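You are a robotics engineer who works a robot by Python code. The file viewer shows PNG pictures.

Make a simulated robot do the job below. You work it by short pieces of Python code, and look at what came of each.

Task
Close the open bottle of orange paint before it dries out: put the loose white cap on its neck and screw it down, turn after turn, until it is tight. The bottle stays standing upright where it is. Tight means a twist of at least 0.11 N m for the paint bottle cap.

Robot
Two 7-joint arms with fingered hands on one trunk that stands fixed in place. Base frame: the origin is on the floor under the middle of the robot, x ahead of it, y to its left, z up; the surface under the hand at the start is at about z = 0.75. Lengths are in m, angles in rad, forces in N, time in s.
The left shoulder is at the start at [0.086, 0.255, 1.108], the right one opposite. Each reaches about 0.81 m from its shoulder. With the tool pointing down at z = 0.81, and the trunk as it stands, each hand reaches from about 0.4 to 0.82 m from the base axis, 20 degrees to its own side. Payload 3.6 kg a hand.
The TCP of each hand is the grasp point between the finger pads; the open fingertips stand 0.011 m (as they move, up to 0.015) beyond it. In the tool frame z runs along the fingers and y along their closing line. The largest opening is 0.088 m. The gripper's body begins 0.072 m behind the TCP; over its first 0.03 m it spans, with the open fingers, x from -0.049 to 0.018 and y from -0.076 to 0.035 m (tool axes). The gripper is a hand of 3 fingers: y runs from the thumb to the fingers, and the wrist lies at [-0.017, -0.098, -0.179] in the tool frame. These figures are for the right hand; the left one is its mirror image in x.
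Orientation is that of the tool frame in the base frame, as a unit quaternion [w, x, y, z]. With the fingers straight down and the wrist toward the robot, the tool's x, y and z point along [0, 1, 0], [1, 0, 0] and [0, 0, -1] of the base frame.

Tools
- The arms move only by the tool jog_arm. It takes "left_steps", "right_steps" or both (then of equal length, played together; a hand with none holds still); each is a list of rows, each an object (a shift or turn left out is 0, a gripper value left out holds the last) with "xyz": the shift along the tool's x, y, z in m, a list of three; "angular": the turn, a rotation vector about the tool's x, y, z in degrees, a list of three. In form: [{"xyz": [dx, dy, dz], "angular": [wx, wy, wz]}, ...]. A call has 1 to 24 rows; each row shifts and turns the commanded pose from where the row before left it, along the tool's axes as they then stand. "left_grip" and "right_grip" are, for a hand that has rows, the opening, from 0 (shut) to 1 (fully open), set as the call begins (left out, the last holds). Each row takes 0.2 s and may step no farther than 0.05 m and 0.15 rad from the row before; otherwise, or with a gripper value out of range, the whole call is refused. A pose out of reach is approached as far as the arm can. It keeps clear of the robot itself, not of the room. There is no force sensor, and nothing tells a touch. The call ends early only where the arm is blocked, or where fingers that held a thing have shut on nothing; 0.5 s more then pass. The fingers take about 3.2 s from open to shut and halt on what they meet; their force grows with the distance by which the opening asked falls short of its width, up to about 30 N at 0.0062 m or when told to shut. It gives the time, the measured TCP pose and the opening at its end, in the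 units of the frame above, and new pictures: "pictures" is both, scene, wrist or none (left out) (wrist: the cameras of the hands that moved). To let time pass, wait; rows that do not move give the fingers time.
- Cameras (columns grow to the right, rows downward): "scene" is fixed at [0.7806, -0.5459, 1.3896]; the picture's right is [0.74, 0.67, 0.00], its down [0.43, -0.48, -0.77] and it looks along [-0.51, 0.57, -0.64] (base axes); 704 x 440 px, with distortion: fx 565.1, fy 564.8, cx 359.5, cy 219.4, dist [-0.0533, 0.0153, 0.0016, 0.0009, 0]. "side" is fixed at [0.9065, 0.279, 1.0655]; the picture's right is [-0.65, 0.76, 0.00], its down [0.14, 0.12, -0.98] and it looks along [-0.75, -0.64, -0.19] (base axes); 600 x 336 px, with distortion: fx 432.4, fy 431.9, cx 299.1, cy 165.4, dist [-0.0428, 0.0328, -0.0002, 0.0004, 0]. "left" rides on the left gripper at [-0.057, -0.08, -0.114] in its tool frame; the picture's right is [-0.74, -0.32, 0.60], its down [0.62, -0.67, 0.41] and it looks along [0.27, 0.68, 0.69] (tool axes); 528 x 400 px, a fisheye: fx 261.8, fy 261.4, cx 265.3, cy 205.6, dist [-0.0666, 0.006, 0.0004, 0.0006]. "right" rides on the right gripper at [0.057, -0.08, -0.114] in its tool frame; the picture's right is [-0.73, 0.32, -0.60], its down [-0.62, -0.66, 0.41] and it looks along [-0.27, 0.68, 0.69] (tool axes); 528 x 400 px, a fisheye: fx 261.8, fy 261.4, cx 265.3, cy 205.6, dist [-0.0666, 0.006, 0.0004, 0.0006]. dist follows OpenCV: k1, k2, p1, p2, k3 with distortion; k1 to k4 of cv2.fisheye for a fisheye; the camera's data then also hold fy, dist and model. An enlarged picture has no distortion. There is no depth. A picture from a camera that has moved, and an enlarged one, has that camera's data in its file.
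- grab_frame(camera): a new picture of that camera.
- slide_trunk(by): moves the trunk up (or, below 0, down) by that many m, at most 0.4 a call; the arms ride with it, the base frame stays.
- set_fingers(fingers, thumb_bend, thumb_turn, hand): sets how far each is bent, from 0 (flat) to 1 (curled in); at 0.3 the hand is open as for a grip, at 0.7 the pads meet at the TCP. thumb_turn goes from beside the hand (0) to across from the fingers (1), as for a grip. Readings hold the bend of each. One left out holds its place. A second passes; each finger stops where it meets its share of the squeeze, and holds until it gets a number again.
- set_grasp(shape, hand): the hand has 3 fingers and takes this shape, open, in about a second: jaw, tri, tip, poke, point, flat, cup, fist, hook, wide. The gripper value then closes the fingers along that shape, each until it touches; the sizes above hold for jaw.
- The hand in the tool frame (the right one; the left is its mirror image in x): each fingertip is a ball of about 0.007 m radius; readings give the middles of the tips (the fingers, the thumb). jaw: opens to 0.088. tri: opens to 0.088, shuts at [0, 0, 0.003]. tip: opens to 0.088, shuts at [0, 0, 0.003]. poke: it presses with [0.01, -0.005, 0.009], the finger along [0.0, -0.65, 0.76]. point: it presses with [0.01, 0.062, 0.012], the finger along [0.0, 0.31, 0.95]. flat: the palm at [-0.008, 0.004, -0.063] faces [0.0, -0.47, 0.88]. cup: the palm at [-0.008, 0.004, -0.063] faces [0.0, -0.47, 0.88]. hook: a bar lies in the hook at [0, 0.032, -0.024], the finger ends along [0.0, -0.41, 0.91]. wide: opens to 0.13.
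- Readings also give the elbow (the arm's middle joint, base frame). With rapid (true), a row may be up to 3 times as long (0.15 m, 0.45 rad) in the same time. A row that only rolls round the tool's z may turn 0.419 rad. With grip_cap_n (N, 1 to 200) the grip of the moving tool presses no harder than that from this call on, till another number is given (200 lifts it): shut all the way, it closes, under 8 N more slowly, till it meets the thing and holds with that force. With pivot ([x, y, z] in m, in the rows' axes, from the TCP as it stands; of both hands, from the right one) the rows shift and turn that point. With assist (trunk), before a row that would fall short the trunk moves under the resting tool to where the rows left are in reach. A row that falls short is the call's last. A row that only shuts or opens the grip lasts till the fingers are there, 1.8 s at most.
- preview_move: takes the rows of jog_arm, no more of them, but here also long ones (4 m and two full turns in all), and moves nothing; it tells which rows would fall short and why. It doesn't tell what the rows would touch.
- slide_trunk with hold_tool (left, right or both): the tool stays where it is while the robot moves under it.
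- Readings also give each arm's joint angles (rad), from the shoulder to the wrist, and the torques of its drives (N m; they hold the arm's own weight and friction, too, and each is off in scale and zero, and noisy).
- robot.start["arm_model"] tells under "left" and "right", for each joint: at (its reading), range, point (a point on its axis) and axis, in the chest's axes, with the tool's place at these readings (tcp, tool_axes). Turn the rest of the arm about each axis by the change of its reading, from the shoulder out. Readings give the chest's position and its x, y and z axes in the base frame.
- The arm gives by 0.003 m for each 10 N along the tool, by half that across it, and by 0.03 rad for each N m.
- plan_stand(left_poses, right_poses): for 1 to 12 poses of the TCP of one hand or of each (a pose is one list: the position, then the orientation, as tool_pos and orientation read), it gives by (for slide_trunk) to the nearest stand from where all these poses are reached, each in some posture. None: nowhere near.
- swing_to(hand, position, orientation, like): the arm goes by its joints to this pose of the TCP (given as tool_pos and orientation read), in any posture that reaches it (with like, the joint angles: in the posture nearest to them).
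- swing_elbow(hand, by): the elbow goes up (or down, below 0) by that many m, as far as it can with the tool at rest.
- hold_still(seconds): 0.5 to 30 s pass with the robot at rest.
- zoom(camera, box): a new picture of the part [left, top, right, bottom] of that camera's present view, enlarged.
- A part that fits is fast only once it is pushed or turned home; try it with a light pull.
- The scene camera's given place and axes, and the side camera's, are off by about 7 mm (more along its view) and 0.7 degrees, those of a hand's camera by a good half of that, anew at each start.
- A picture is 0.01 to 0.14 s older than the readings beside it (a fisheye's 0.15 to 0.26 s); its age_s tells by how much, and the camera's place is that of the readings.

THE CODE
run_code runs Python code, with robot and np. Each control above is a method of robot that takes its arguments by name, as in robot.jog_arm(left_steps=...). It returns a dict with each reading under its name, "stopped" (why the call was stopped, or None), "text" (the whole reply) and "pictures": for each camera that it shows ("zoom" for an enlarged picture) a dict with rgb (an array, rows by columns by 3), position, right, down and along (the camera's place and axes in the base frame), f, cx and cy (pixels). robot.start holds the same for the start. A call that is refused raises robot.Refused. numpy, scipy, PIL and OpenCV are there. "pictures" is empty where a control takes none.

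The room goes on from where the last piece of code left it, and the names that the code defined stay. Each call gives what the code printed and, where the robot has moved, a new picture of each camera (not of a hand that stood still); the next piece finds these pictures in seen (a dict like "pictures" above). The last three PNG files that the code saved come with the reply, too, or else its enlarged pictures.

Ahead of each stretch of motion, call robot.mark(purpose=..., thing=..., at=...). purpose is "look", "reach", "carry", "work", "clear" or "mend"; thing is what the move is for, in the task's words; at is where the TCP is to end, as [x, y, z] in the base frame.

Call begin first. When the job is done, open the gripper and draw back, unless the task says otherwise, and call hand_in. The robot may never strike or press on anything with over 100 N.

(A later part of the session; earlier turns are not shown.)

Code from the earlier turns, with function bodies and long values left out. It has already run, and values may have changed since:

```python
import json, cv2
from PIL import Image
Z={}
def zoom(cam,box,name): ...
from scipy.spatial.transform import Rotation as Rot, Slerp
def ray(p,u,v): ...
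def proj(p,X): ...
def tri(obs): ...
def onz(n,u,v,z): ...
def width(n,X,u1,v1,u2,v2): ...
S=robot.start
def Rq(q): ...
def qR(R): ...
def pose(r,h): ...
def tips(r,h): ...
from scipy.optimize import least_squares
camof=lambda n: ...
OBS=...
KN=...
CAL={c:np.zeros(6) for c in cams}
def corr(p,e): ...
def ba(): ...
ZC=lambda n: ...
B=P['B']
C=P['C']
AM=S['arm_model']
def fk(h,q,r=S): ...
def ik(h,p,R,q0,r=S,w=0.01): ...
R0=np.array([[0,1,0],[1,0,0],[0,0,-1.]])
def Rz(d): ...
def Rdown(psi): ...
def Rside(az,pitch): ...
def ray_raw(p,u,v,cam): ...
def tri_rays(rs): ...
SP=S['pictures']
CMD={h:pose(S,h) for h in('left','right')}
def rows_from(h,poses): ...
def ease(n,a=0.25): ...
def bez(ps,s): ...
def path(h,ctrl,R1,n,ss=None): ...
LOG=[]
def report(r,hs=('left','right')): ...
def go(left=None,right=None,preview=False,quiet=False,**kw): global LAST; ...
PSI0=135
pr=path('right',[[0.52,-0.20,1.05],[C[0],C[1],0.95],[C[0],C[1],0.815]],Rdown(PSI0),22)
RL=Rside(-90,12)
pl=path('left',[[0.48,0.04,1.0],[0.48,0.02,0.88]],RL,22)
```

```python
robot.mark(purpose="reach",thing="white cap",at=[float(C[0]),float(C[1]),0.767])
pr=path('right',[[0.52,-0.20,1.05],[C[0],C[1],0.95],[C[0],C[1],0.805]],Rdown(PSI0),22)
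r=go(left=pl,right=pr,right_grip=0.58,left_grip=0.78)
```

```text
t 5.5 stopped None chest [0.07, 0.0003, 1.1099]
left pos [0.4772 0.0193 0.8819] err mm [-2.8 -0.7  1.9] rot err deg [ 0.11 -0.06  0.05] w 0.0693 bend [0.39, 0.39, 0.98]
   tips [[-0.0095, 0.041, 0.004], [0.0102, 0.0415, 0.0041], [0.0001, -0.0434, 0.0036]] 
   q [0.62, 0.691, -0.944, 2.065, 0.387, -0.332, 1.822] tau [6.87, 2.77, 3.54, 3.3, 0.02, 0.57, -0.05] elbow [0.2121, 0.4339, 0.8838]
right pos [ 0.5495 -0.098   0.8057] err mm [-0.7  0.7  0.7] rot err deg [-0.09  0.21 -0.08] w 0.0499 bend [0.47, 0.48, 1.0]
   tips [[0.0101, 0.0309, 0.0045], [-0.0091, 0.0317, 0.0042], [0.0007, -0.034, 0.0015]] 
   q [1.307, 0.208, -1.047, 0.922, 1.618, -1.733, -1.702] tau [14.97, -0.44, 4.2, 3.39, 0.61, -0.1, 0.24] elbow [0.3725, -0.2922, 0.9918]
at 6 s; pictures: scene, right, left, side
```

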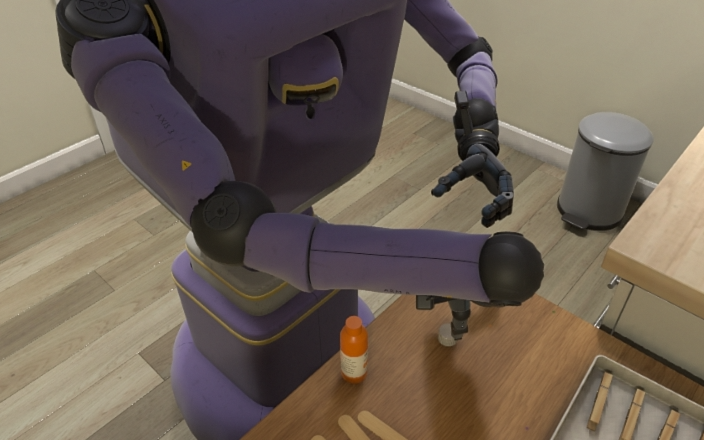

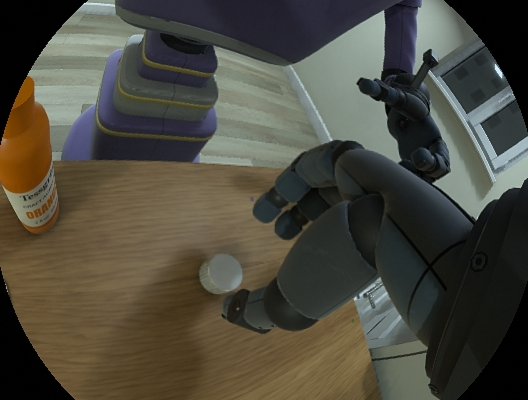

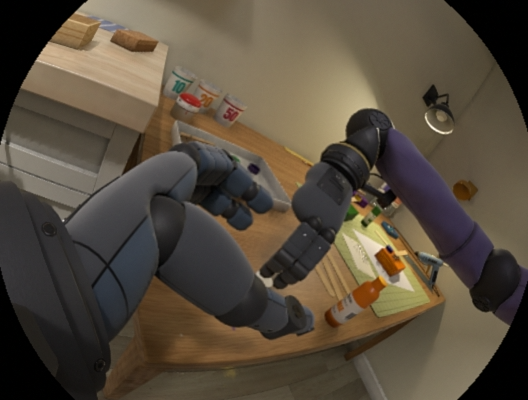

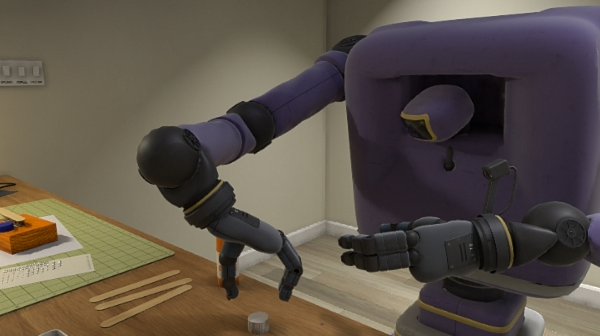

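```python
R1=r
zoom('right',[180,185,330,335],'r1')
zoom('side',[210,265,310,336],'si_1')
zoom('left',[315,260,400,340],'l1')
print(proj(ZC('r1'),C),proj(ZC('r1'),tips(r,'right')),proj(ZC('si_1'),tips(r,'right')),proj(ZC('si_1'),C),proj(ZC('l1'),B))
```

```text
r1 {'position': array([ 0.5666, -0.1968,  0.9208]), 'right': array([0.2992, 0.7451, 0.596 ]), 'down': array([ 0.9088, -0.0322, -0.4159]), 'along': array([-0.2907,  0.6661, -0.6869]), 'f': 794.5, 'cx': 303.0, 'cy': 66.2, 'age_s': 0.242, 'rgb': (528, 528, 3)}
si_1 {'position': array([0.9065, 0.279 , 1.0655]), 'right': array([-0.6468,  0.7627,  0.    ]), 'down': array([ 0.1423,  0.1206, -0.9825]), 'along': array([-0.7493, -0.6354, -0.1865]), 'f': 1989.3, 'cx': 481.3, 'cy': -459.9, 'age_s': 0.103, 'rgb': (332, 600, 3)}
l1 {'position': array([0.3972, 0.1195, 0.9617]), 'right': array([-0.3184, -0.7385,  0.5945]), 'down': array([-0.6655, -0.2726, -0.6949]), 'along': array([ 0.6751, -0.6168, -0.4046]), 'f': 1125.2, 'cx': -220.6, 'cy': -231.0, 'age_s': 0.185, 'rgb': (528, 528, 3)}
[200.2731 276.7379] [[303.1998  91.5534]
 [367.7295 140.9122]
 [230.4439 390.7451]] [[402.55   110.013 ]
 [408.1953 141.5617]
 [170.2028 126.017 ]] [292.4662 244.2068] [355.5471 138.9406]
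at 6 s; pictures: r1.png, si_1.png, l1.png
```

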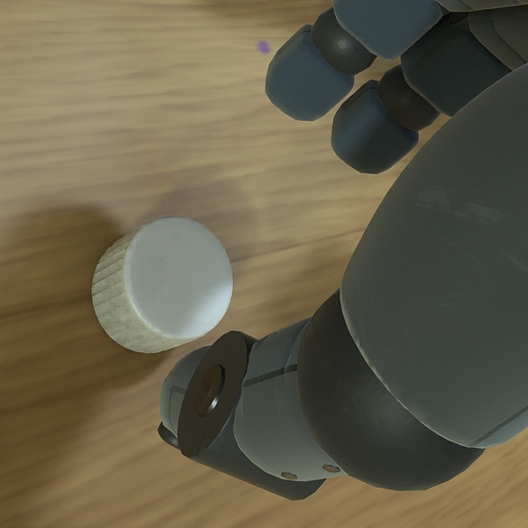

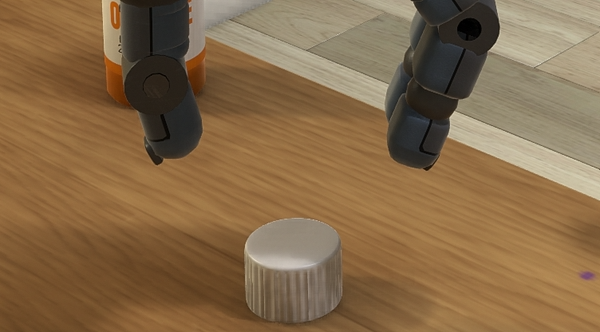

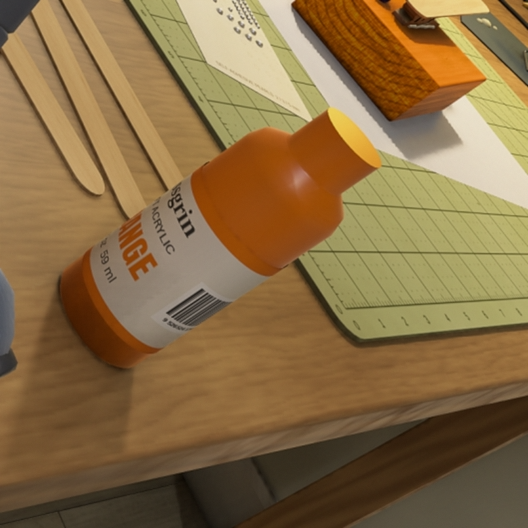

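```python
zoom('right',[0,70,90,240],'r1b')
OBS['C']+=[('r1',179,277.5),('si_1',293.5,244)]
OBS['B']+=[('l1',355,137)]
OBS['dot']=[('r1',264,47),('si_1',587.5,275.5),('l0',48,400.5)]
t1=tips(R1,'right')
KN+=[(t1[1],'si_1',413,143),(t1[2],'si_1',175,131),(t1[0],'r1',301,85),(t1[1],'r1',367,138)]
P=ba();B=P['B'];C=P['C']
for n,u,v in OBS['C']:print(n,u,v,proj(ZC(n),C))
for n,u,v in OBS['dot']:print(n,u,v,proj(ZC(n),P['dot']))
for X,n,u,v in KN:print(n,u,v,proj(ZC(n),X))
```

```text
r1b {'position': array([ 0.5666, -0.1968,  0.9208]), 'right': array([0.2992, 0.7451, 0.596 ]), 'down': array([ 0.9088, -0.0322, -0.4159]), 'along': array([-0.2907,  0.6661, -0.6869]), 'f': 220.3, 'cx': 472.3, 'cy': 472.3, 'age_s': 0.242, 'rgb': (528, 528, 3)}
cost 15.701673671107224 174
{'scene': array([ 0.0034,  0.0024, -0.0052, -0.0119, -0.0007,  0.0051]), 'side': array([-0.0017, -0.0015,  0.0022,  0.0005, -0.0045,  0.0082]), 'left': array([-0.0014, -0.0007, -0.0052, -0.0001, -0.0006, -0.0034]), 'right': array([ 0.0018, -0.0005, -0.0019,  0.0015, -0.0019, -0.0028])}
B [ 0.4908 -0.2297  0.8565] [0.0005 0.0005 0.0007]
C [ 0.5499 -0.1009  0.7667] [0.0005 0.0006 0.0009]
a1 [ 0.5445 -0.2703  0.7531] [0.0007 0.0007 0.001 ]
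b1 [ 0.5306 -0.2903  0.7531] [0.0007 0.0007 0.0011]
c1 [ 0.5247 -0.3322  0.7531] [0.0007 0.0007 0.0011]
a2 [ 0.676  -0.2623  0.7529] [0.0009 0.0008 0.0011]
b2 [ 0.6604 -0.3124  0.753 ] [0.0009 0.0008 0.0011]
c2 [ 0.6564 -0.3409  0.753 ] [0.0009 0.0009 0.0011]
dot [ 0.4878 -0.0434  0.7509] [0.0007 0.0008 0.0011]
sc_c 350.5 177 [348.8835 177.0182]
si_c 286.5 160 [285.0809 161.5038]
r0 197.5 112.5 [197.1997 112.7598]
l0 52 290 [ 52.23   289.8569]
r1 179 277.5 [181.6177 275.7145]
si_1 293.5 244 [292.555  244.7814]
r1 264 47 [264.371   49.5201]
si_1 587.5 275.5 [588.2356 274.1399]
l0 48 400.5 [ 48.5698 401.0008]
sc_lh 427 378 [428.4394 375.6423]
sc_lh 185 266 [186.5128 266.4667]
sc_rh 483 377 [482.9174 374.7787]
sc_rh 440 403 [441.3952 402.4348]
sc_rh 297 272 [299.3373 272.4052]
si_h 401 190 [403.8666 189.9627]
si_h 438 190 [440.6898 189.053 ]
si_h 541 190 [542.2306 189.2562]
si_h 68 200 [ 68.667  201.3634]
si_h 177 199 [175.721 198.982]
si_1 413 143 [412.9661 143.8182]
si_1 175 131 [174.5586 128.8747]
r1 301 85 [294.3224  88.7046]
r1 367 138 [359.3196 138.5149]
at 6 s; pictures: r1b.png
```

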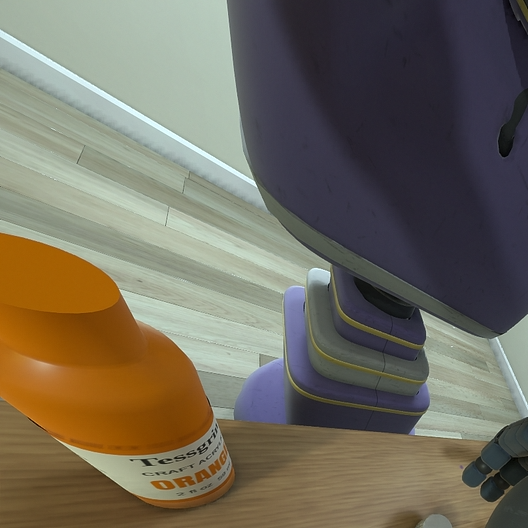

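```python
g=np.array([0.5503,-0.1016,0.7637])
r=go(right=path('right',[[g[0],g[1],0.785],g],Rdown(PSI0),5))
r=go(right=[CMD['right']],right_grip=0.0,grip_cap_n=12)
R2=r
zoom('right',[200,180,330,310],'r2')
zoom('side',[220,285,300,336],'si_2')
```

```text
t 7.0 stopped None chest [0.07, 0.0003, 1.1099]
left pos [0.4774 0.0189 0.8816] err mm [-2.6 -1.1  1.6] rot err deg [ 0.11 -0.06  0.05] w 0.0693 bend [0.39, 0.39, 0.98]
   tips [[-0.0095, 0.041, 0.004], [0.0102, 0.0415, 0.0041], [0.0001, -0.0434, 0.0036]] 
   q [0.62, 0.689, -0.946, 2.063, 0.387, -0.332, 1.822] tau [5.86, 2.74, 4.2, 3.27, 0.0, 0.61, -0.14] elbow [0.2121, 0.4339, 0.8838]
right pos [ 0.5475 -0.1011  0.7662] err mm [-2.8  0.5  2.5] rot err deg [-0.09  0.21 -0.08] w 0.0499 bend [0.47, 0.48, 1.0]
   tips [[0.0101, 0.0309, 0.0045], [-0.0091, 0.0317, 0.0042], [0.0007, -0.034, 0.0015]] 
   q [1.26, 0.178, -1.061, 0.827, 1.58, -1.682, -1.792] tau [15.67, -1.3, 3.62, 3.15, 0.5, -0.12, 0.15] elbow [0.3669, -0.2877, 0.9751]
t 9.1 stopped None chest [0.07, 0.0004, 1.1099]
left pos [0.4775 0.019  0.8816] err mm [-2.5 -1.   1.6] rot err deg [ 0.11 -0.06  0.05] w 0.0693 bend [0.39, 0.39, 0.98]
   tips [[-0.0095, 0.041, 0.004], [0.0102, 0.0415, 0.0041], [0.0001, -0.0434, 0.0036]] 
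   q [0.62, 0.689, -0.946, 2.063, 0.387, -0.332, 1.822] tau [6.52, 2.65, 3.34, 4.04, -0.02, 0.61, -0.07] elbow [0.2121, 0.4339, 0.8838]
right pos [ 0.5477 -0.1012  0.7665] err mm [-2.6  0.4  2.8] rot err deg [-0.09  0.21 -0.08] w 0.0187 bend [0.63, 0.6, 1.0]
   tips [[0.0101, 0.0153, 0.0036], [-0.0101, 0.0151, 0.0029], [0.0018, -0.0184, 0.0017]] 
   q [1.26, 0.178, -1.061, 0.829, 1.58, -1.682, -1.792] tau [15.4, -1.05, 3.51, 3.12, 0.55, -0.05, 0.19] elbow [0.3669, -0.2877, 0.9751]
r2 {'position': array([ 0.5652, -0.197 ,  0.8801]), 'right': array([0.2992, 0.745 , 0.5962]), 'down': array([ 0.9088, -0.032 , -0.4161]), 'along': array([-0.2909,  0.6663, -0.6866]), 'f': 966.7, 'cx': 265.1, 'cy': 100.1, 'age_s': 0.25, 'rgb': (528, 528, 3)}
si_2 {'position': array([0.9065, 0.279 , 1.0655]), 'right': array([-0.6468,  0.7627,  0.    ]), 'down': array([ 0.1423,  0.1206, -0.9825]), 'along': array([-0.7493, -0.6354, -0.1865]), 'f': 2760.6, 'cx': 551.4, 'cy': -766.9, 'age_s': 0.111, 'rgb': (332, 600, 3)}
at 9 s; pictures: scene, right, side, r2.png, si_2.png
```

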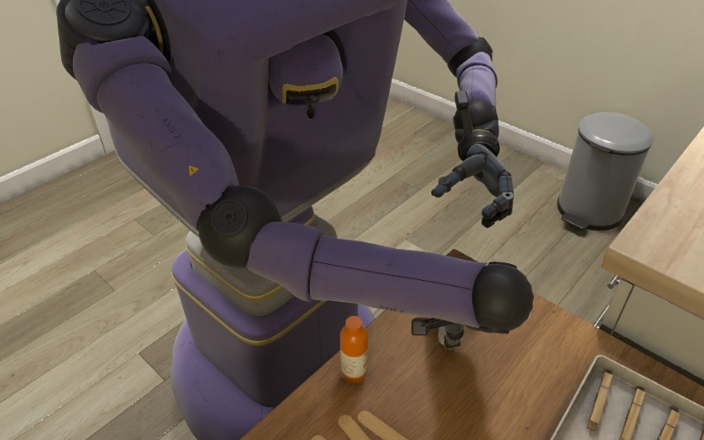

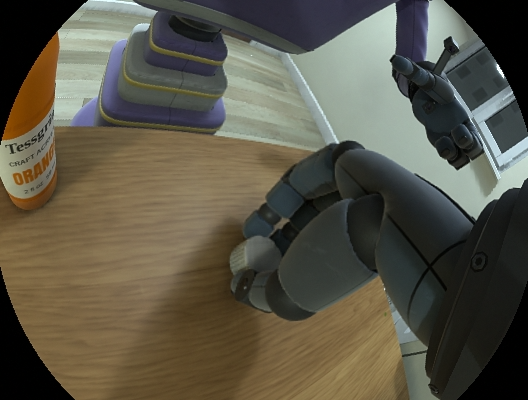

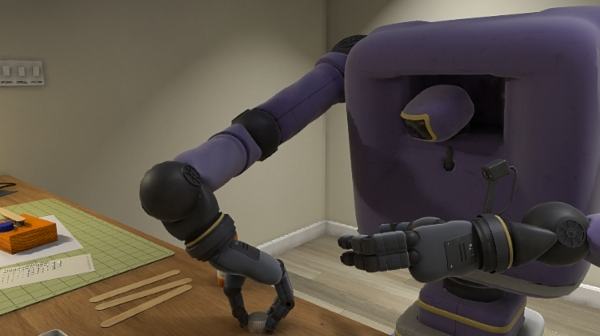

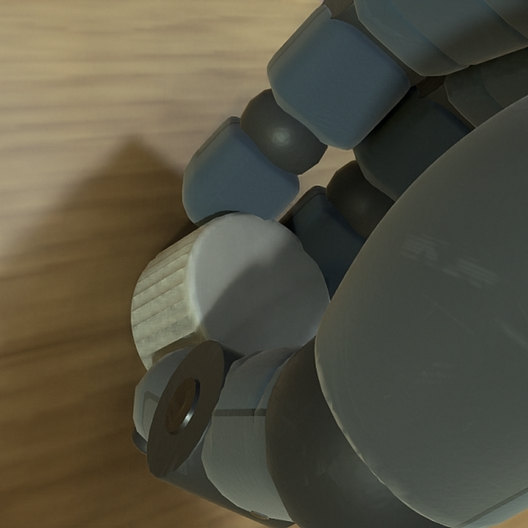

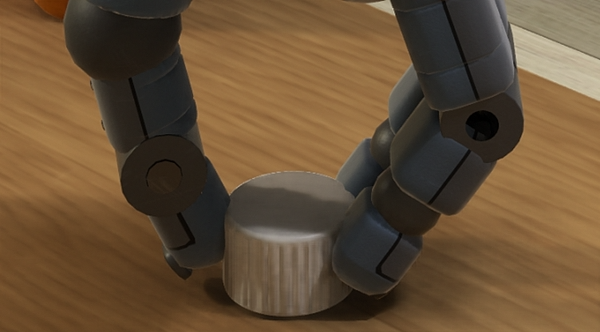

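```python
def circ(c,r,n=np.array([0,0,1.]),N=90):
    n=np.array(n,float);n/=np.linalg.norm(n);a=np.cross(n,[1,0,0]);a/=np.linalg.norm(a);b=np.cross(n,a)
    t=np.linspace(0,2*np.pi,N,endpoint=False);return np.array(c)+r*(np.outer(np.cos(t),a)+np.outer(np.sin(t),b))
def overlay(n,sets,out=None,k=2):
    im=cv2.resize(Z[n]['rgb'],None,fx=k,fy=k,interpolation=cv2.INTER_CUBIC)
    im=(255*(im/255.)**0.7).astype(np.uint8)
    for X,col in zip(sets,[(255,0,0),(0,255,0),(0,0,255),(255,0,255),(0,255,255)]):
        for u,v in np.atleast_2d(proj(ZC(n),X)): cv2.circle(im,(int(round((u+.5)*k-.5)),int(round((v+.5)*k-.5))),1,col,-1)
    Image.fromarray(im).save((out or n+'_o')+'.png')
for n in('r2','si_2','r1'):
    overlay(n,[circ(C,.0137),circ(C-[0,0,.016],.0137),tips(R2 if n!='r1' else R1,'right')])
```

```text
at 9 s; pictures: r2_o.png, si_2_o.png, r1_o.png
```

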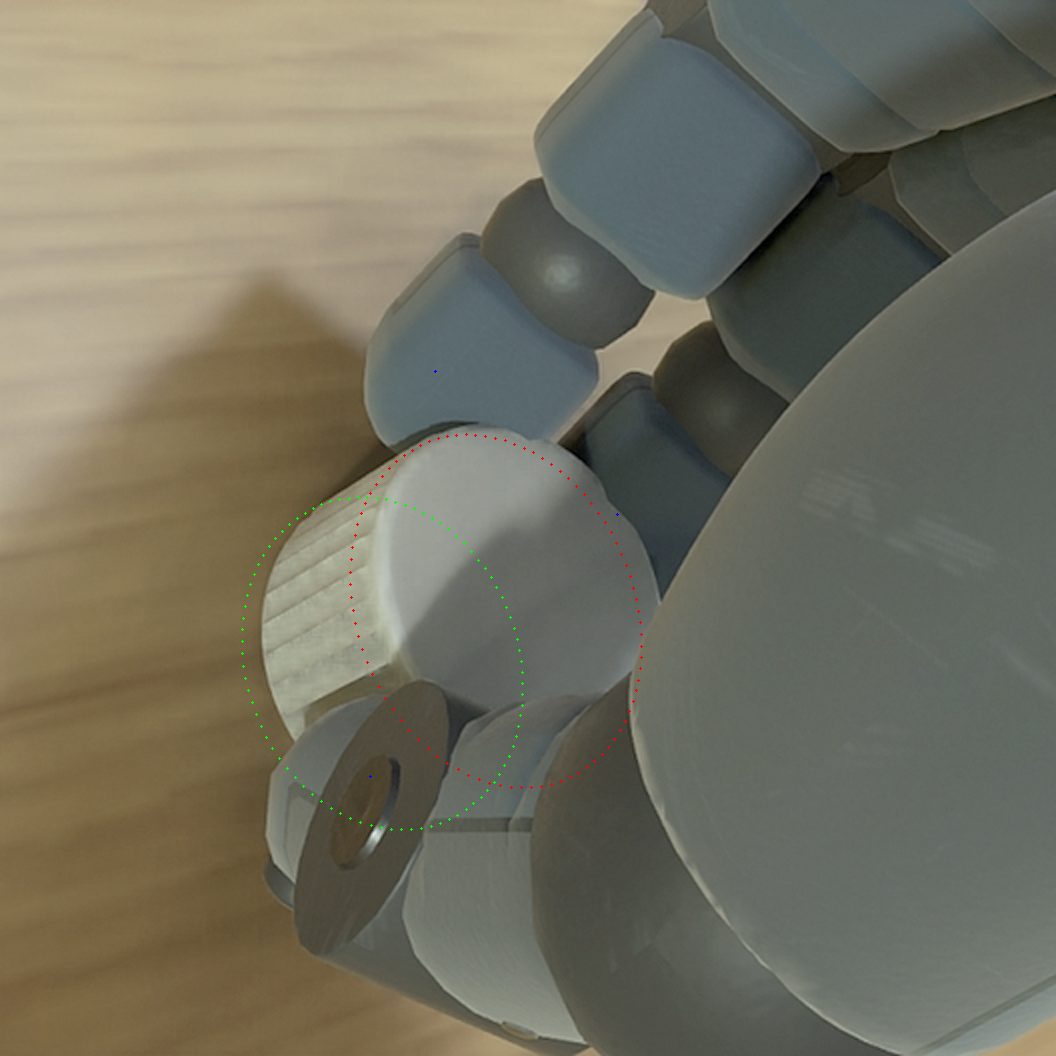

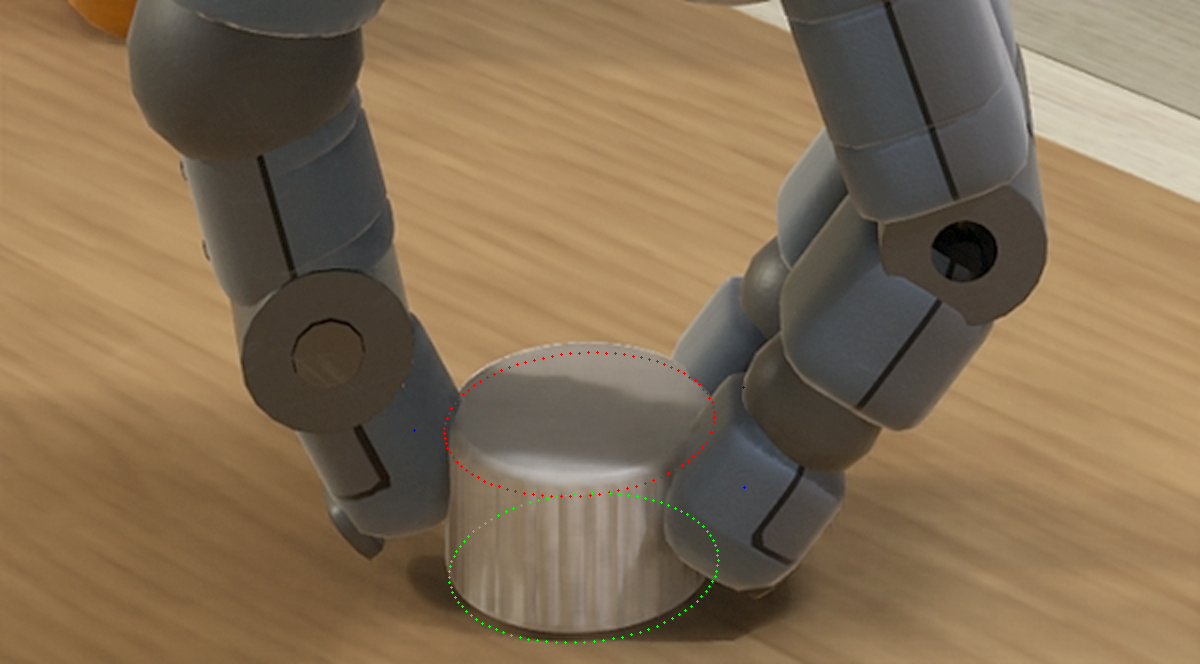

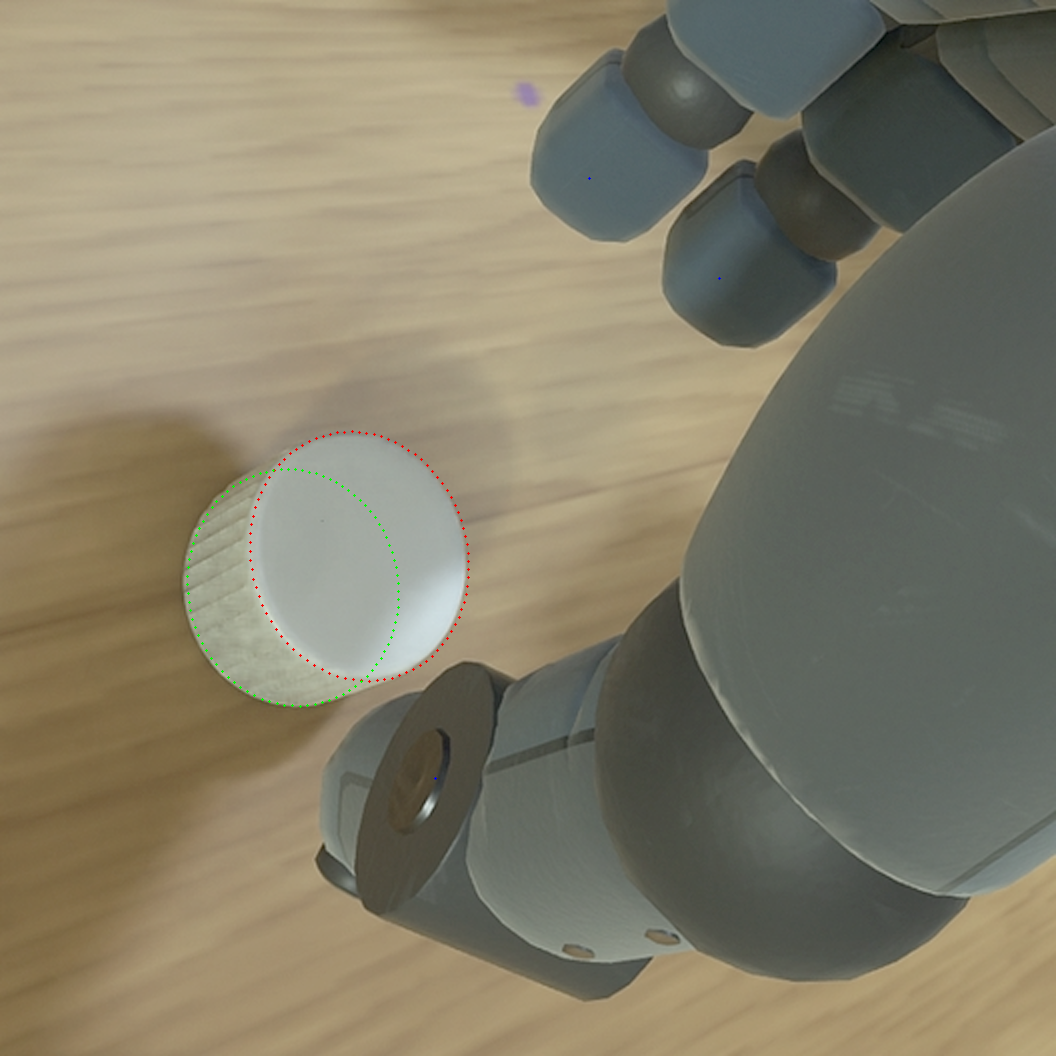

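```python
gl=np.array([B[0],B[1],0.797])-RL@np.array([0,0,0.003])
n=16
pr=path('right',[[g[0],g[1],0.90],[0.52,-0.165,0.935],[B[0],B[1],0.935],[B[0]+0.001,B[1],0.883]],Rdown(PSI0),n)
pre=gl-RL[:,2]*0.03
ssl=np.r_[np.zeros(3),ease(n-3)]
pl=path('left',[[0.482,0.0,0.845],gl-RL[:,2]*0.10,pre],RL,n,ssl)
hp=np.array([[x,y,z] for x in(-.02,.02) for y,z in((0.025,0.01),(0.06,-0.04),(0.05,-0.08),(-0.03,0.01),(-0.05,-0.04),(-0.06,-0.09))])
hl=np.array([[x,y,z] for x in(-.02,.02) for y,z in((0.05,0.01),(0.06,-0.04),(0.05,-0.08),(-0.05,0.01),(-0.05,-0.04),(-0.06,-0.09))]+[[-.057,-.08,-.114]])
for (a,Ra),(b,Rb) in zip(pr,pl):
    A=a+hp@Ra.T;Bq=b+hl@Rb.T
    print(a,b,np.linalg.norm(A[:,None]-Bq[None],axis=2).min().round(3))
go(left=pl,right=pr,preview=True)
```

```text
[ 0.5503 -0.1016  0.7694] [0.48 0.02 0.88] 0.067
[ 0.55   -0.1022  0.7855] [0.48 0.02 0.88] 0.067
[ 0.5488 -0.1048  0.8098] [0.48 0.02 0.88] 0.062
[ 0.5458 -0.111   0.839 ] [0.4801 0.019  0.8783] 0.063
[ 0.5409 -0.1215  0.8659] [0.4805 0.0149 0.8735] 0.07
[ 0.5347 -0.1347  0.8868] [0.4812 0.0053 0.8656] 0.086
[ 0.5277 -0.1496  0.9021] [ 0.4825 -0.0116  0.8559] 0.094
[ 0.5204 -0.1655  0.9123] [ 0.4839 -0.033   0.8468] 0.096
[ 0.5131 -0.1814  0.9179] [ 0.4854 -0.0575  0.8383] 0.097
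[ 0.5063 -0.1964  0.9192] [ 0.4869 -0.0841  0.8304] 0.097
[ 0.5003 -0.2096  0.9162] [ 0.4883 -0.1117  0.8231] 0.094
[ 0.4956 -0.2202  0.9092] [ 0.4895 -0.1392  0.8166] 0.088
[ 0.4929 -0.2266  0.8998] [ 0.4903 -0.1652  0.8108] 0.078
[ 0.492  -0.2291  0.8911] [ 0.4907 -0.1839  0.8067] 0.066
[ 0.4918 -0.2297  0.8851] [ 0.4908 -0.1942  0.8046] 0.059
[ 0.4918 -0.2297  0.883 ] [ 0.4908 -0.1975  0.8039] 0.057
every row is in reach
left fingertips at the last pose, as now bent (base frame): [[0.53, -0.204, 0.815], [0.53, -0.2, 0.796], [0.446, -0.201, 0.806]]
right fingertips at the last pose, as now bent (base frame): [[0.472, -0.224, 0.882], [0.486, -0.21, 0.882], [0.502, -0.242, 0.883]]
at 9 s; pictures: scene, side
```

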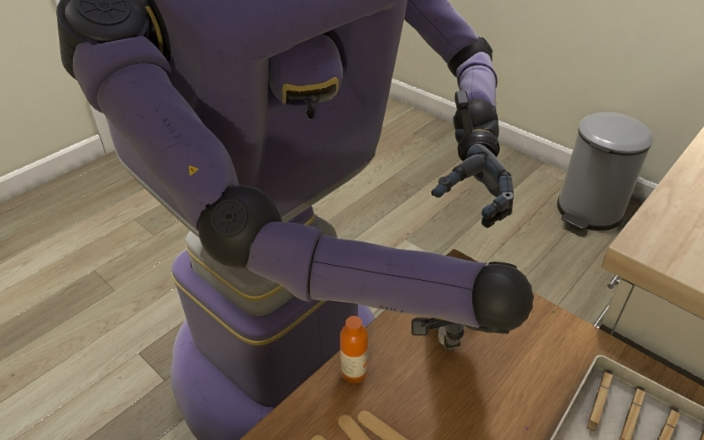

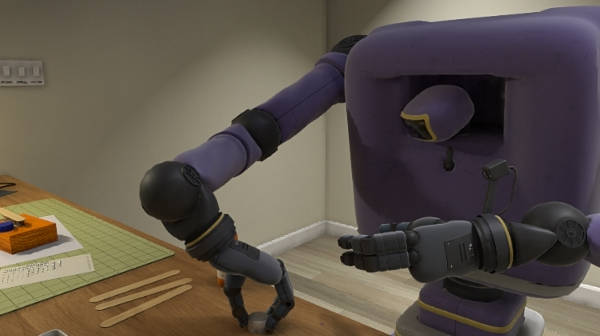

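```python
robot.mark(purpose="carry",thing="white cap",at=[float(B[0]),float(B[1]),0.883])
r=go(left=pl,right=pr);R3=r
zoom('right',[170,200,310,340],'r3')
zoom('side',[195,180,265,245],'si_3')
zoom('left',[250,120,460,340],'l3')
```

```text
t 13.4 stopped None chest [0.0693, -0.0004, 1.1105]
left pos [ 0.4897 -0.1988  0.8041] err mm [-1.1 -1.3  0.2] rot err deg [ 0.17  0.   -0.  ] w 0.0693 bend [0.39, 0.39, 0.98]
   tips [[-0.0095, 0.041, 0.004], [0.0102, 0.0415, 0.0041], [0.0001, -0.0434, 0.0036]] 
   q [0.586, -0.033, -1.009, 1.407, -0.007, -0.271, 1.782] tau [7.16, -6.27, 1.7, 4.0, -0.03, 0.58, -0.07] elbow [0.2253, 0.2201, 0.8289]
right pos [ 0.4901 -0.227   0.8852] err mm [-1.7  2.7  2.2] rot err deg [0.02 0.26 0.03] w 0.0182 bend [0.63, 0.6, 1.0]
   tips [[0.0101, 0.0153, 0.0036], [-0.0101, 0.0151, 0.0029], [0.0018, -0.0184, 0.0017]] 
   q [1.365, 0.712, -1.108, 1.471, 1.92, -1.778, -1.56] tau [13.75, 1.0, 5.65, 1.49, 0.6, 0.01, 0.24] elbow [0.327, -0.4414, 1.026]
r3 {'position': array([ 0.5067, -0.3243,  0.9987]), 'right': array([0.2973, 0.7443, 0.5981]), 'down': array([ 0.9093, -0.0295, -0.4152]), 'along': array([-0.2913,  0.6673, -0.6854]), 'f': 825.5, 'cx': 363.9, 'cy': 18.6, 'age_s': 0.253, 'rgb': (528, 528, 3)}
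si_3 {'position': array([0.9065, 0.279 , 1.0655]), 'right': array([-0.6468,  0.7627,  0.    ]), 'down': array([ 0.1423,  0.1206, -0.9825]), 'along': array([-0.7493, -0.6354, -0.1865]), 'f': 2193.7, 'cx': 651.4, 'cy': -74.2, 'age_s': 0.114, 'rgb': (332, 600, 3)}
l3 {'position': array([ 0.409 , -0.0998,  0.8828]), 'right': array([-0.3176, -0.74  ,  0.5928]), 'down': array([-0.6655, -0.2713, -0.6953]), 'along': array([ 0.6754, -0.6154, -0.4063]), 'f': 416.9, 'cx': 34.3, 'cy': 191.2, 'age_s': 0.196, 'rgb': (528, 528, 3)}
at 13 s; pictures: scene, right, left, side, r3.png, si_3.png, l3.png
```

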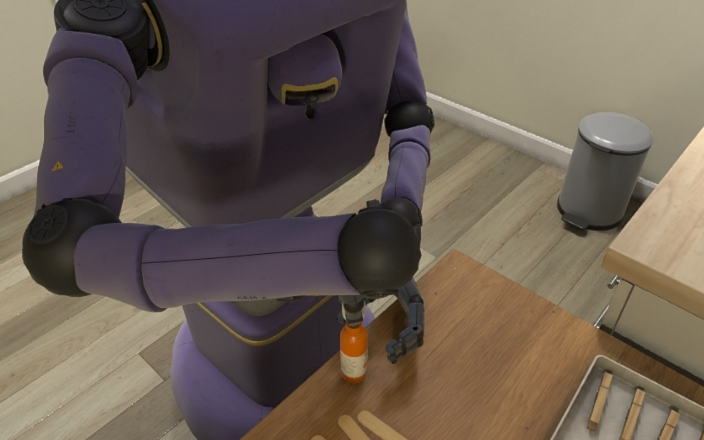

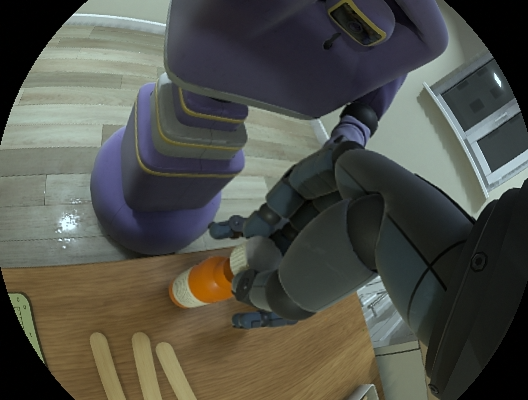

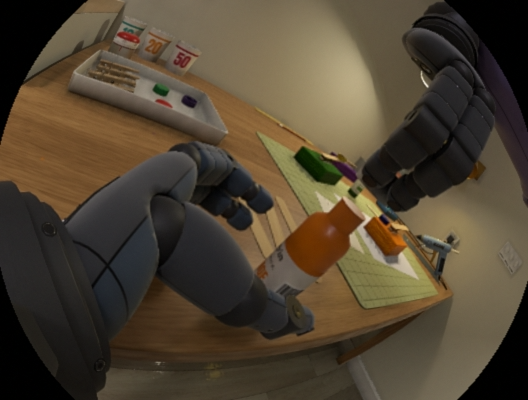

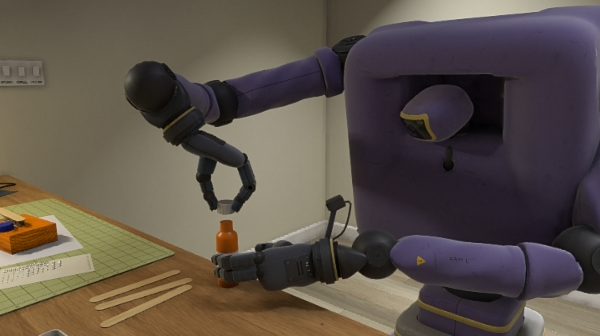

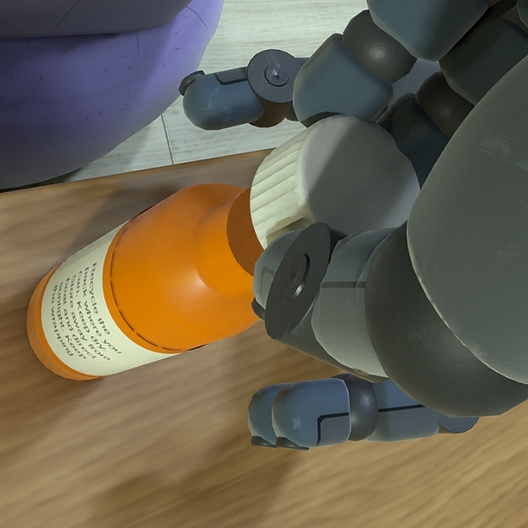

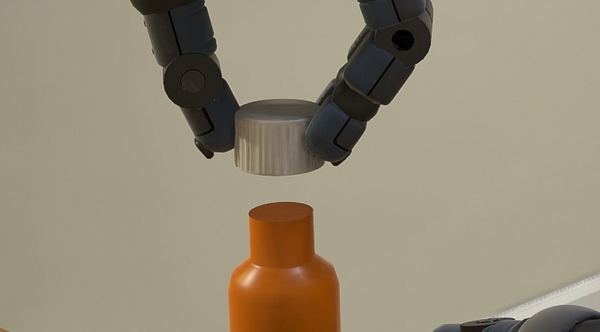

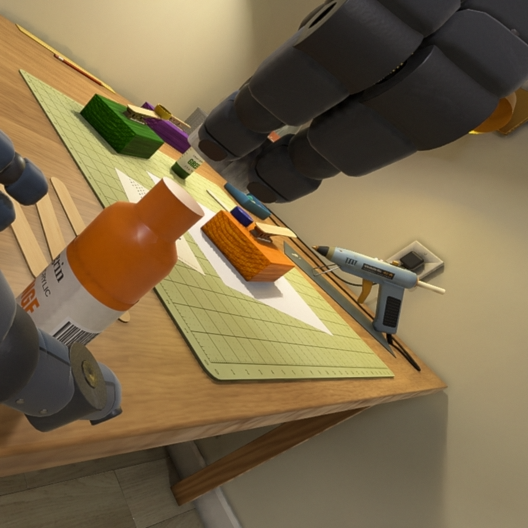

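```python
zoom('left',[325,165,405,245],'l3b')
zoom('right',[75,315,200,400],'r3s')
for n in('r3','l3b'):
    overlay(n,[circ(B,.0097),circ([B[0],B[1],0.7525],.0165),np.r_[tips(R3,'right'),tips(R3,'left')]],k=2)
Image.fromarray(Z['r3s']['rgb']).save('r3s.png')
print(proj(ZC('r3s'),np.array([P[k] for k in('a1','b1','c1')])),proj(ZC('si_3'),B))
```

```text
l3b {'position': array([ 0.409 , -0.0998,  0.8828]), 'right': array([-0.3176, -0.74  ,  0.5928]), 'down': array([-0.6655, -0.2713, -0.6953]), 'along': array([ 0.6754, -0.6154, -0.4063]), 'f': 1393.1, 'cx': -324.8, 'cy': 267.6, 'age_s': 0.196, 'rgb': (528, 528, 3)}
r3s {'position': array([ 0.5067, -0.3243,  0.9987]), 'right': array([0.2973, 0.7443, 0.5981]), 'down': array([ 0.9093, -0.0295, -0.4152]), 'along': array([-0.2913,  0.6673, -0.6854]), 'f': 282.7, 'cx': 606.0, 'cy': -78.3, 'age_s': 0.253, 'rgb': (528, 528, 3)}
[[465.2689 117.5623]
 [429.2965 108.8963]
 [342.0969 131.9747]] [280.0005 211.8738]
at 13 s; pictures: r3_o.png, l3b_o.png, r3s.png
```

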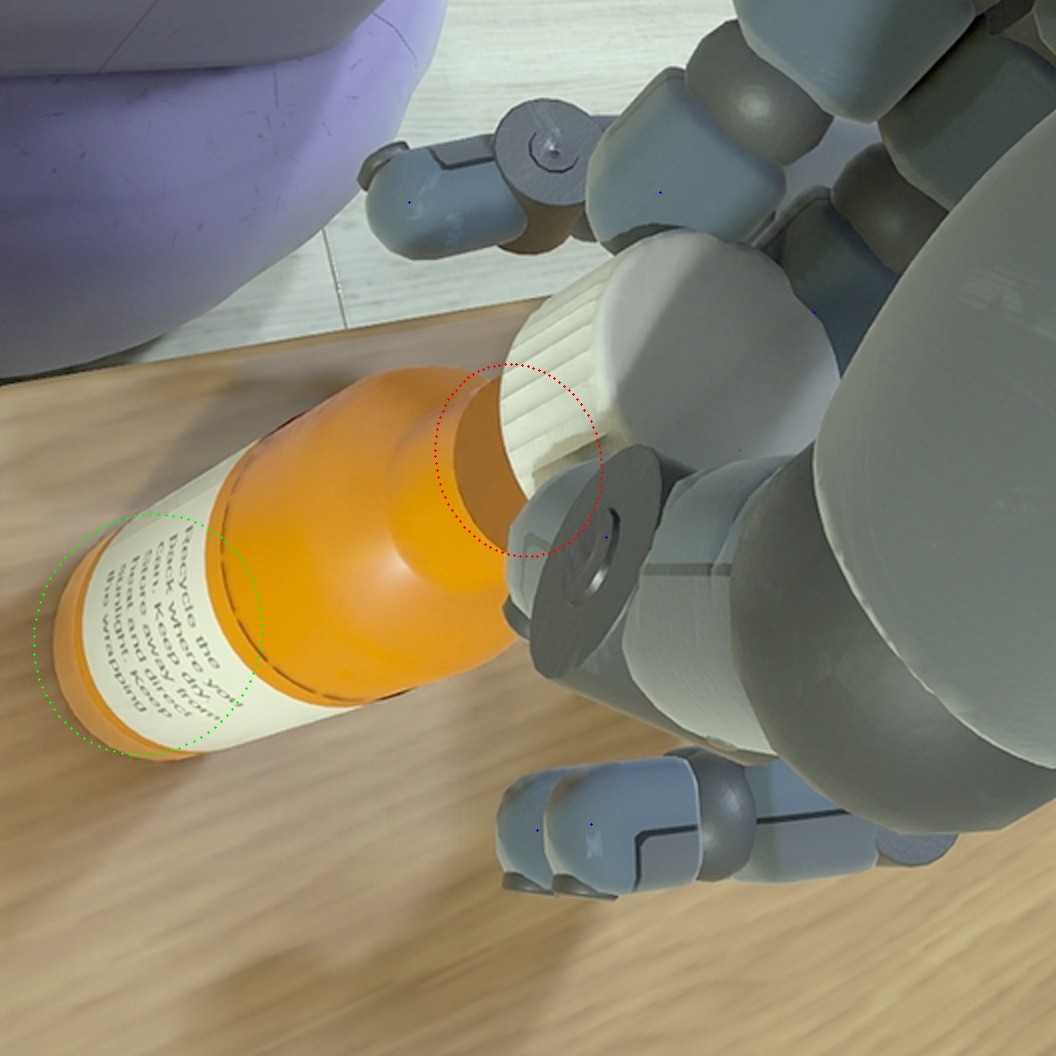

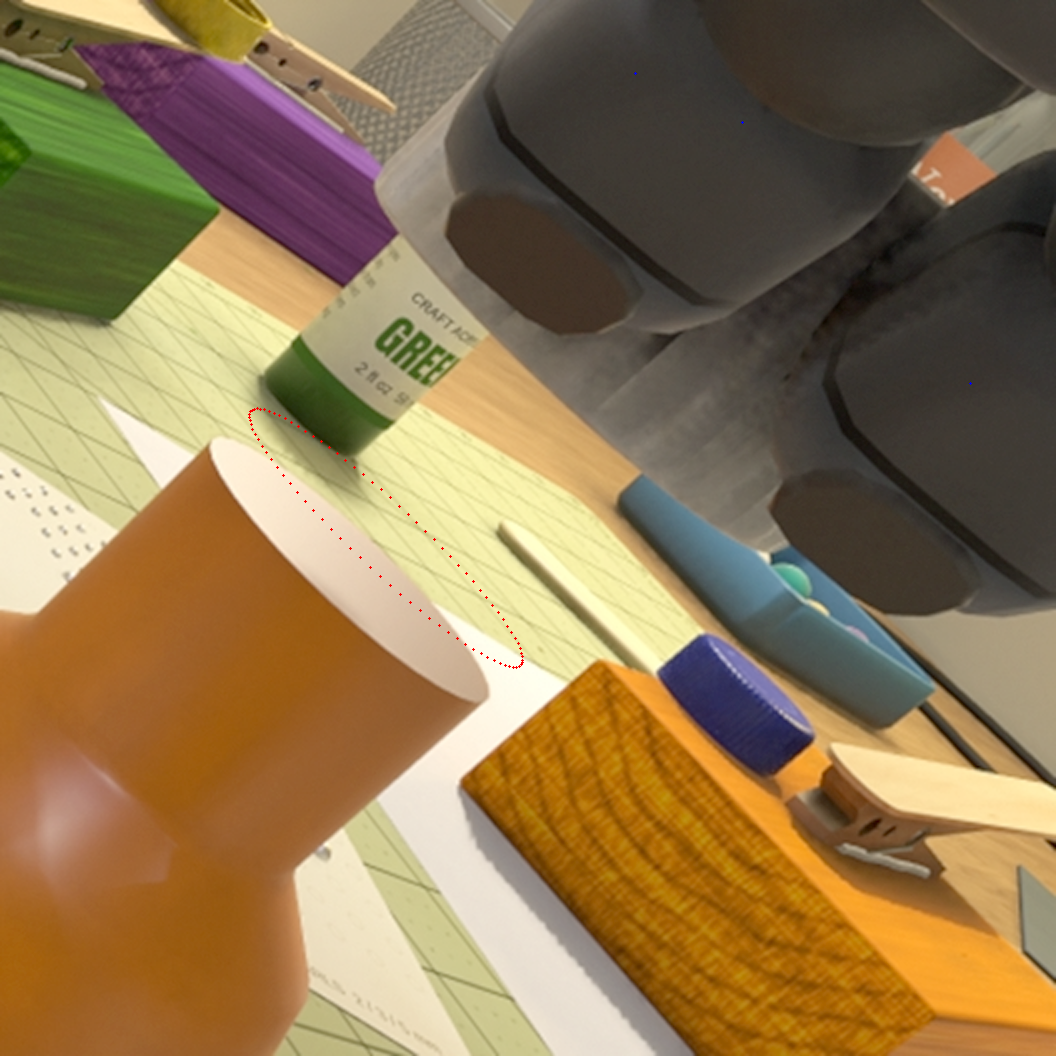

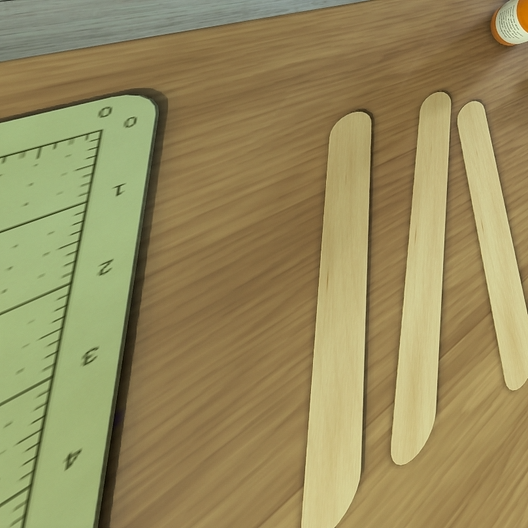

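```python
gl=np.array([0.4920,-0.2255,0.7970])
robot.mark(purpose="reach",thing="bottle of orange paint",at=gl.tolist())
r=go(left=path('left',[gl],RL,4))
r=go(left=[CMD['left']],left_grip=0.0,grip_cap_n=18);R4=r
zoom('right',[160,200,310,340],'r4')
zoom('side',[190,190,270,295],'si_4')
zoom('left',[320,125,440,245],'l4')
```

```text
t 14.7 stopped None chest [0.0694, -0.0005, 1.1105]
left pos [ 0.4906 -0.228   0.7988] err mm [-1.4 -2.5  1.8] rot err deg [ 0.17  0.   -0.  ] w 0.0693 bend [0.39, 0.39, 0.98]
   tips [[-0.0095, 0.041, 0.004], [0.0102, 0.0415, 0.0041], [0.0001, -0.0434, 0.0036]] 
   q [0.616, -0.112, -1.037, 1.292, -0.152, -0.239, 1.923] tau [6.86, -6.37, 1.63, 4.47, -0.16, 0.73, -0.02] elbow [0.2333, 0.1916, 0.8356]
right pos [ 0.4902 -0.2272  0.8855] err mm [-1.6  2.5  2.5] rot err deg [ 0.02  0.26 -0.08] w 0.0182 bend [0.63, 0.6, 1.0]
   tips [[0.0101, 0.0153, 0.0036], [-0.0101, 0.0151, 0.0029], [0.0018, -0.0184, 0.0017]] 
   q [1.365, 0.712, -1.108, 1.471, 1.922, -1.778, -1.56] tau [12.91, 1.09, 5.46, 1.34, 0.49, 0.1, 0.12] elbow [0.327, -0.4414, 1.026]
t 17.0 stopped None chest [0.0693, -0.0005, 1.1105]
left pos [ 0.4905 -0.2278  0.7985] err mm [-1.5 -2.3  1.5] rot err deg [ 0.17  0.   -0.  ] w 0.025 bend [0.59, 0.58, 1.0]
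   tips [[-0.0091, 0.0189, 0.0033], [0.0094, 0.0191, 0.0045], [0.0003, -0.0237, 0.0037]] 
   q [0.616, -0.112, -1.037, 1.292, -0.15, -0.239, 1.922] tau [6.95, -7.51, 1.41, 4.43, -0.03, 0.54, -0.13] elbow [0.2333, 0.1916, 0.8356]
right pos [ 0.4901 -0.2272  0.8853] err mm [-1.7  2.5  2.3] rot err deg [ 0.02  0.26 -0.08] w 0.0182 bend [0.63, 0.6, 1.0]
   tips [[0.0101, 0.0153, 0.0036], [-0.0101, 0.0151, 0.0029], [0.0018, -0.0184, 0.0017]] 
   q [1.365, 0.712, -1.108, 1.471, 1.92, -1.778, -1.56] tau [13.48, 1.28, 5.51, 1.77, 0.56, 0.09, 0.19] elbow [0.327, -0.4414, 1.026]
r4 {'position': array([ 0.5067, -0.3246,  0.9988]), 'right': array([0.2976, 0.7441, 0.5982]), 'down': array([ 0.9093, -0.0298, -0.4151]), 'along': array([-0.291 ,  0.6675, -0.6854]), 'f': 771.1, 'cx': 378.1, 'cy': 30.9, 'age_s': 0.244, 'rgb': (528, 528, 3)}
si_4 {'position': array([0.9065, 0.279 , 1.0655]), 'right': array([-0.6468,  0.7627,  0.    ]), 'down': array([ 0.1423,  0.1206, -0.9825]), 'along': array([-0.7493, -0.6354, -0.1865]), 'f': 1354.1, 'cx': 517.4, 'cy': -77.2, 'age_s': 0.105, 'rgb': (332, 600, 3)}
l4 {'position': array([ 0.4098, -0.1274,  0.8796]), 'right': array([-0.3181, -0.7394,  0.5933]), 'down': array([-0.6666, -0.2705, -0.6945]), 'along': array([ 0.6741, -0.6165, -0.4069]), 'f': 806.7, 'cx': -172.3, 'cy': 349.9, 'age_s': 0.188, 'rgb': (528, 528, 3)}
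at 17 s; pictures: scene, left, side, r4.png, si_4.png, l4.png
```

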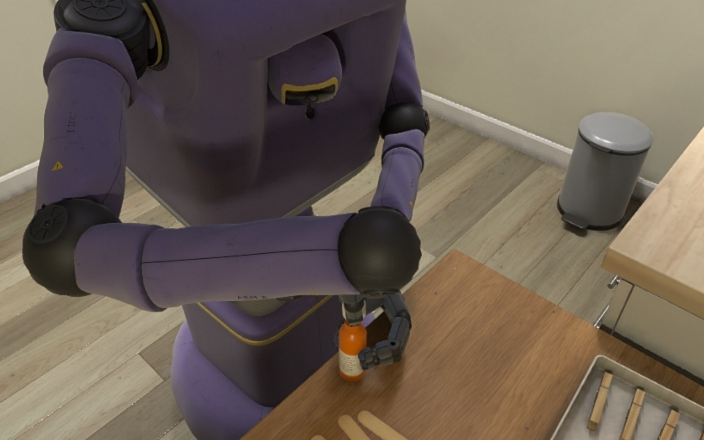

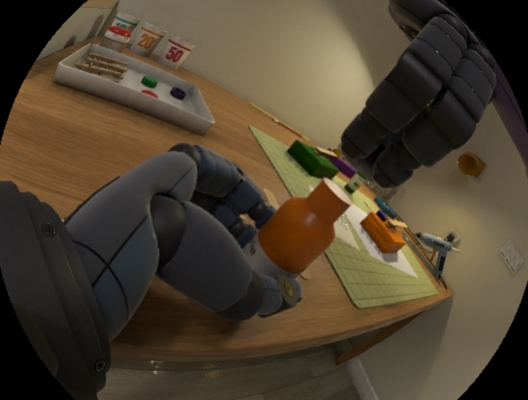

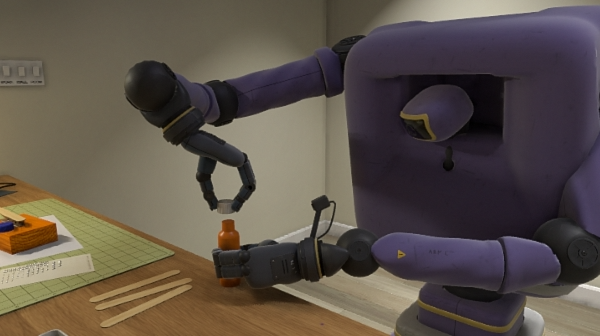

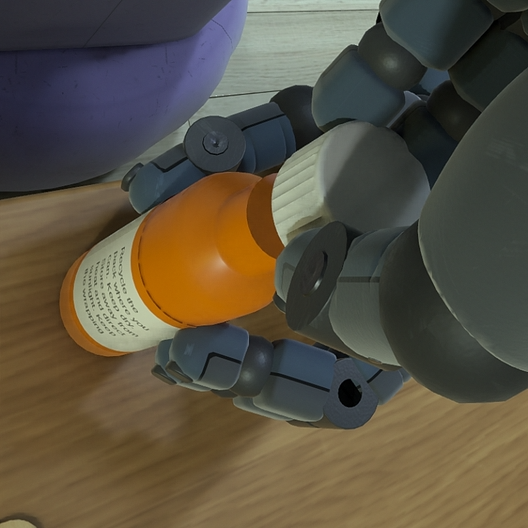

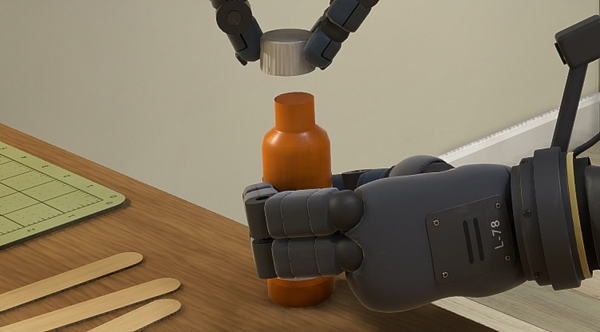

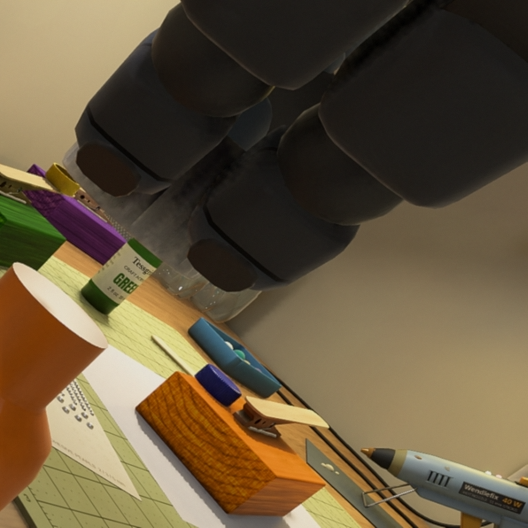

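```python
zoom('side',[195,190,265,246],'si_5')
zoom('scene',[314,305,394,395],'sc_5')
zoom('left',[250,130,410,290],'l5')
```

```text
si_5 {'position': array([0.9065, 0.279 , 1.0655]), 'right': array([-0.6468,  0.7627,  0.    ]), 'down': array([ 0.1423,  0.1206, -0.9825]), 'along': array([-0.7493, -0.6354, -0.1865]), 'f': 2542.9, 'cx': 707.6, 'cy': -144.8, 'age_s': 0.105, 'rgb': (332, 600, 3)}
sc_5 {'position': array([ 0.7806, -0.5459,  1.3896]), 'right': array([0.7444, 0.6677, 0.    ]), 'down': array([ 0.4283, -0.4775, -0.7672]), 'along': array([-0.5123,  0.5711, -0.6414]), 'f': 2751.5, 'cx': 378.9, 'cy': -417.5, 'age_s': 0.107, 'rgb': (442, 704, 3)}
l5 {'position': array([ 0.4098, -0.1274,  0.8796]), 'right': array([-0.3181, -0.7394,  0.5933]), 'down': array([-0.6666, -0.2705, -0.6945]), 'along': array([ 0.6741, -0.6165, -0.4069]), 'f': 717.7, 'cx': 46.1, 'cy': 247.8, 'age_s': 0.188, 'rgb': (528, 528, 3)}
at 17 s; pictures: si_5.png, sc_5.png, l5.png
```

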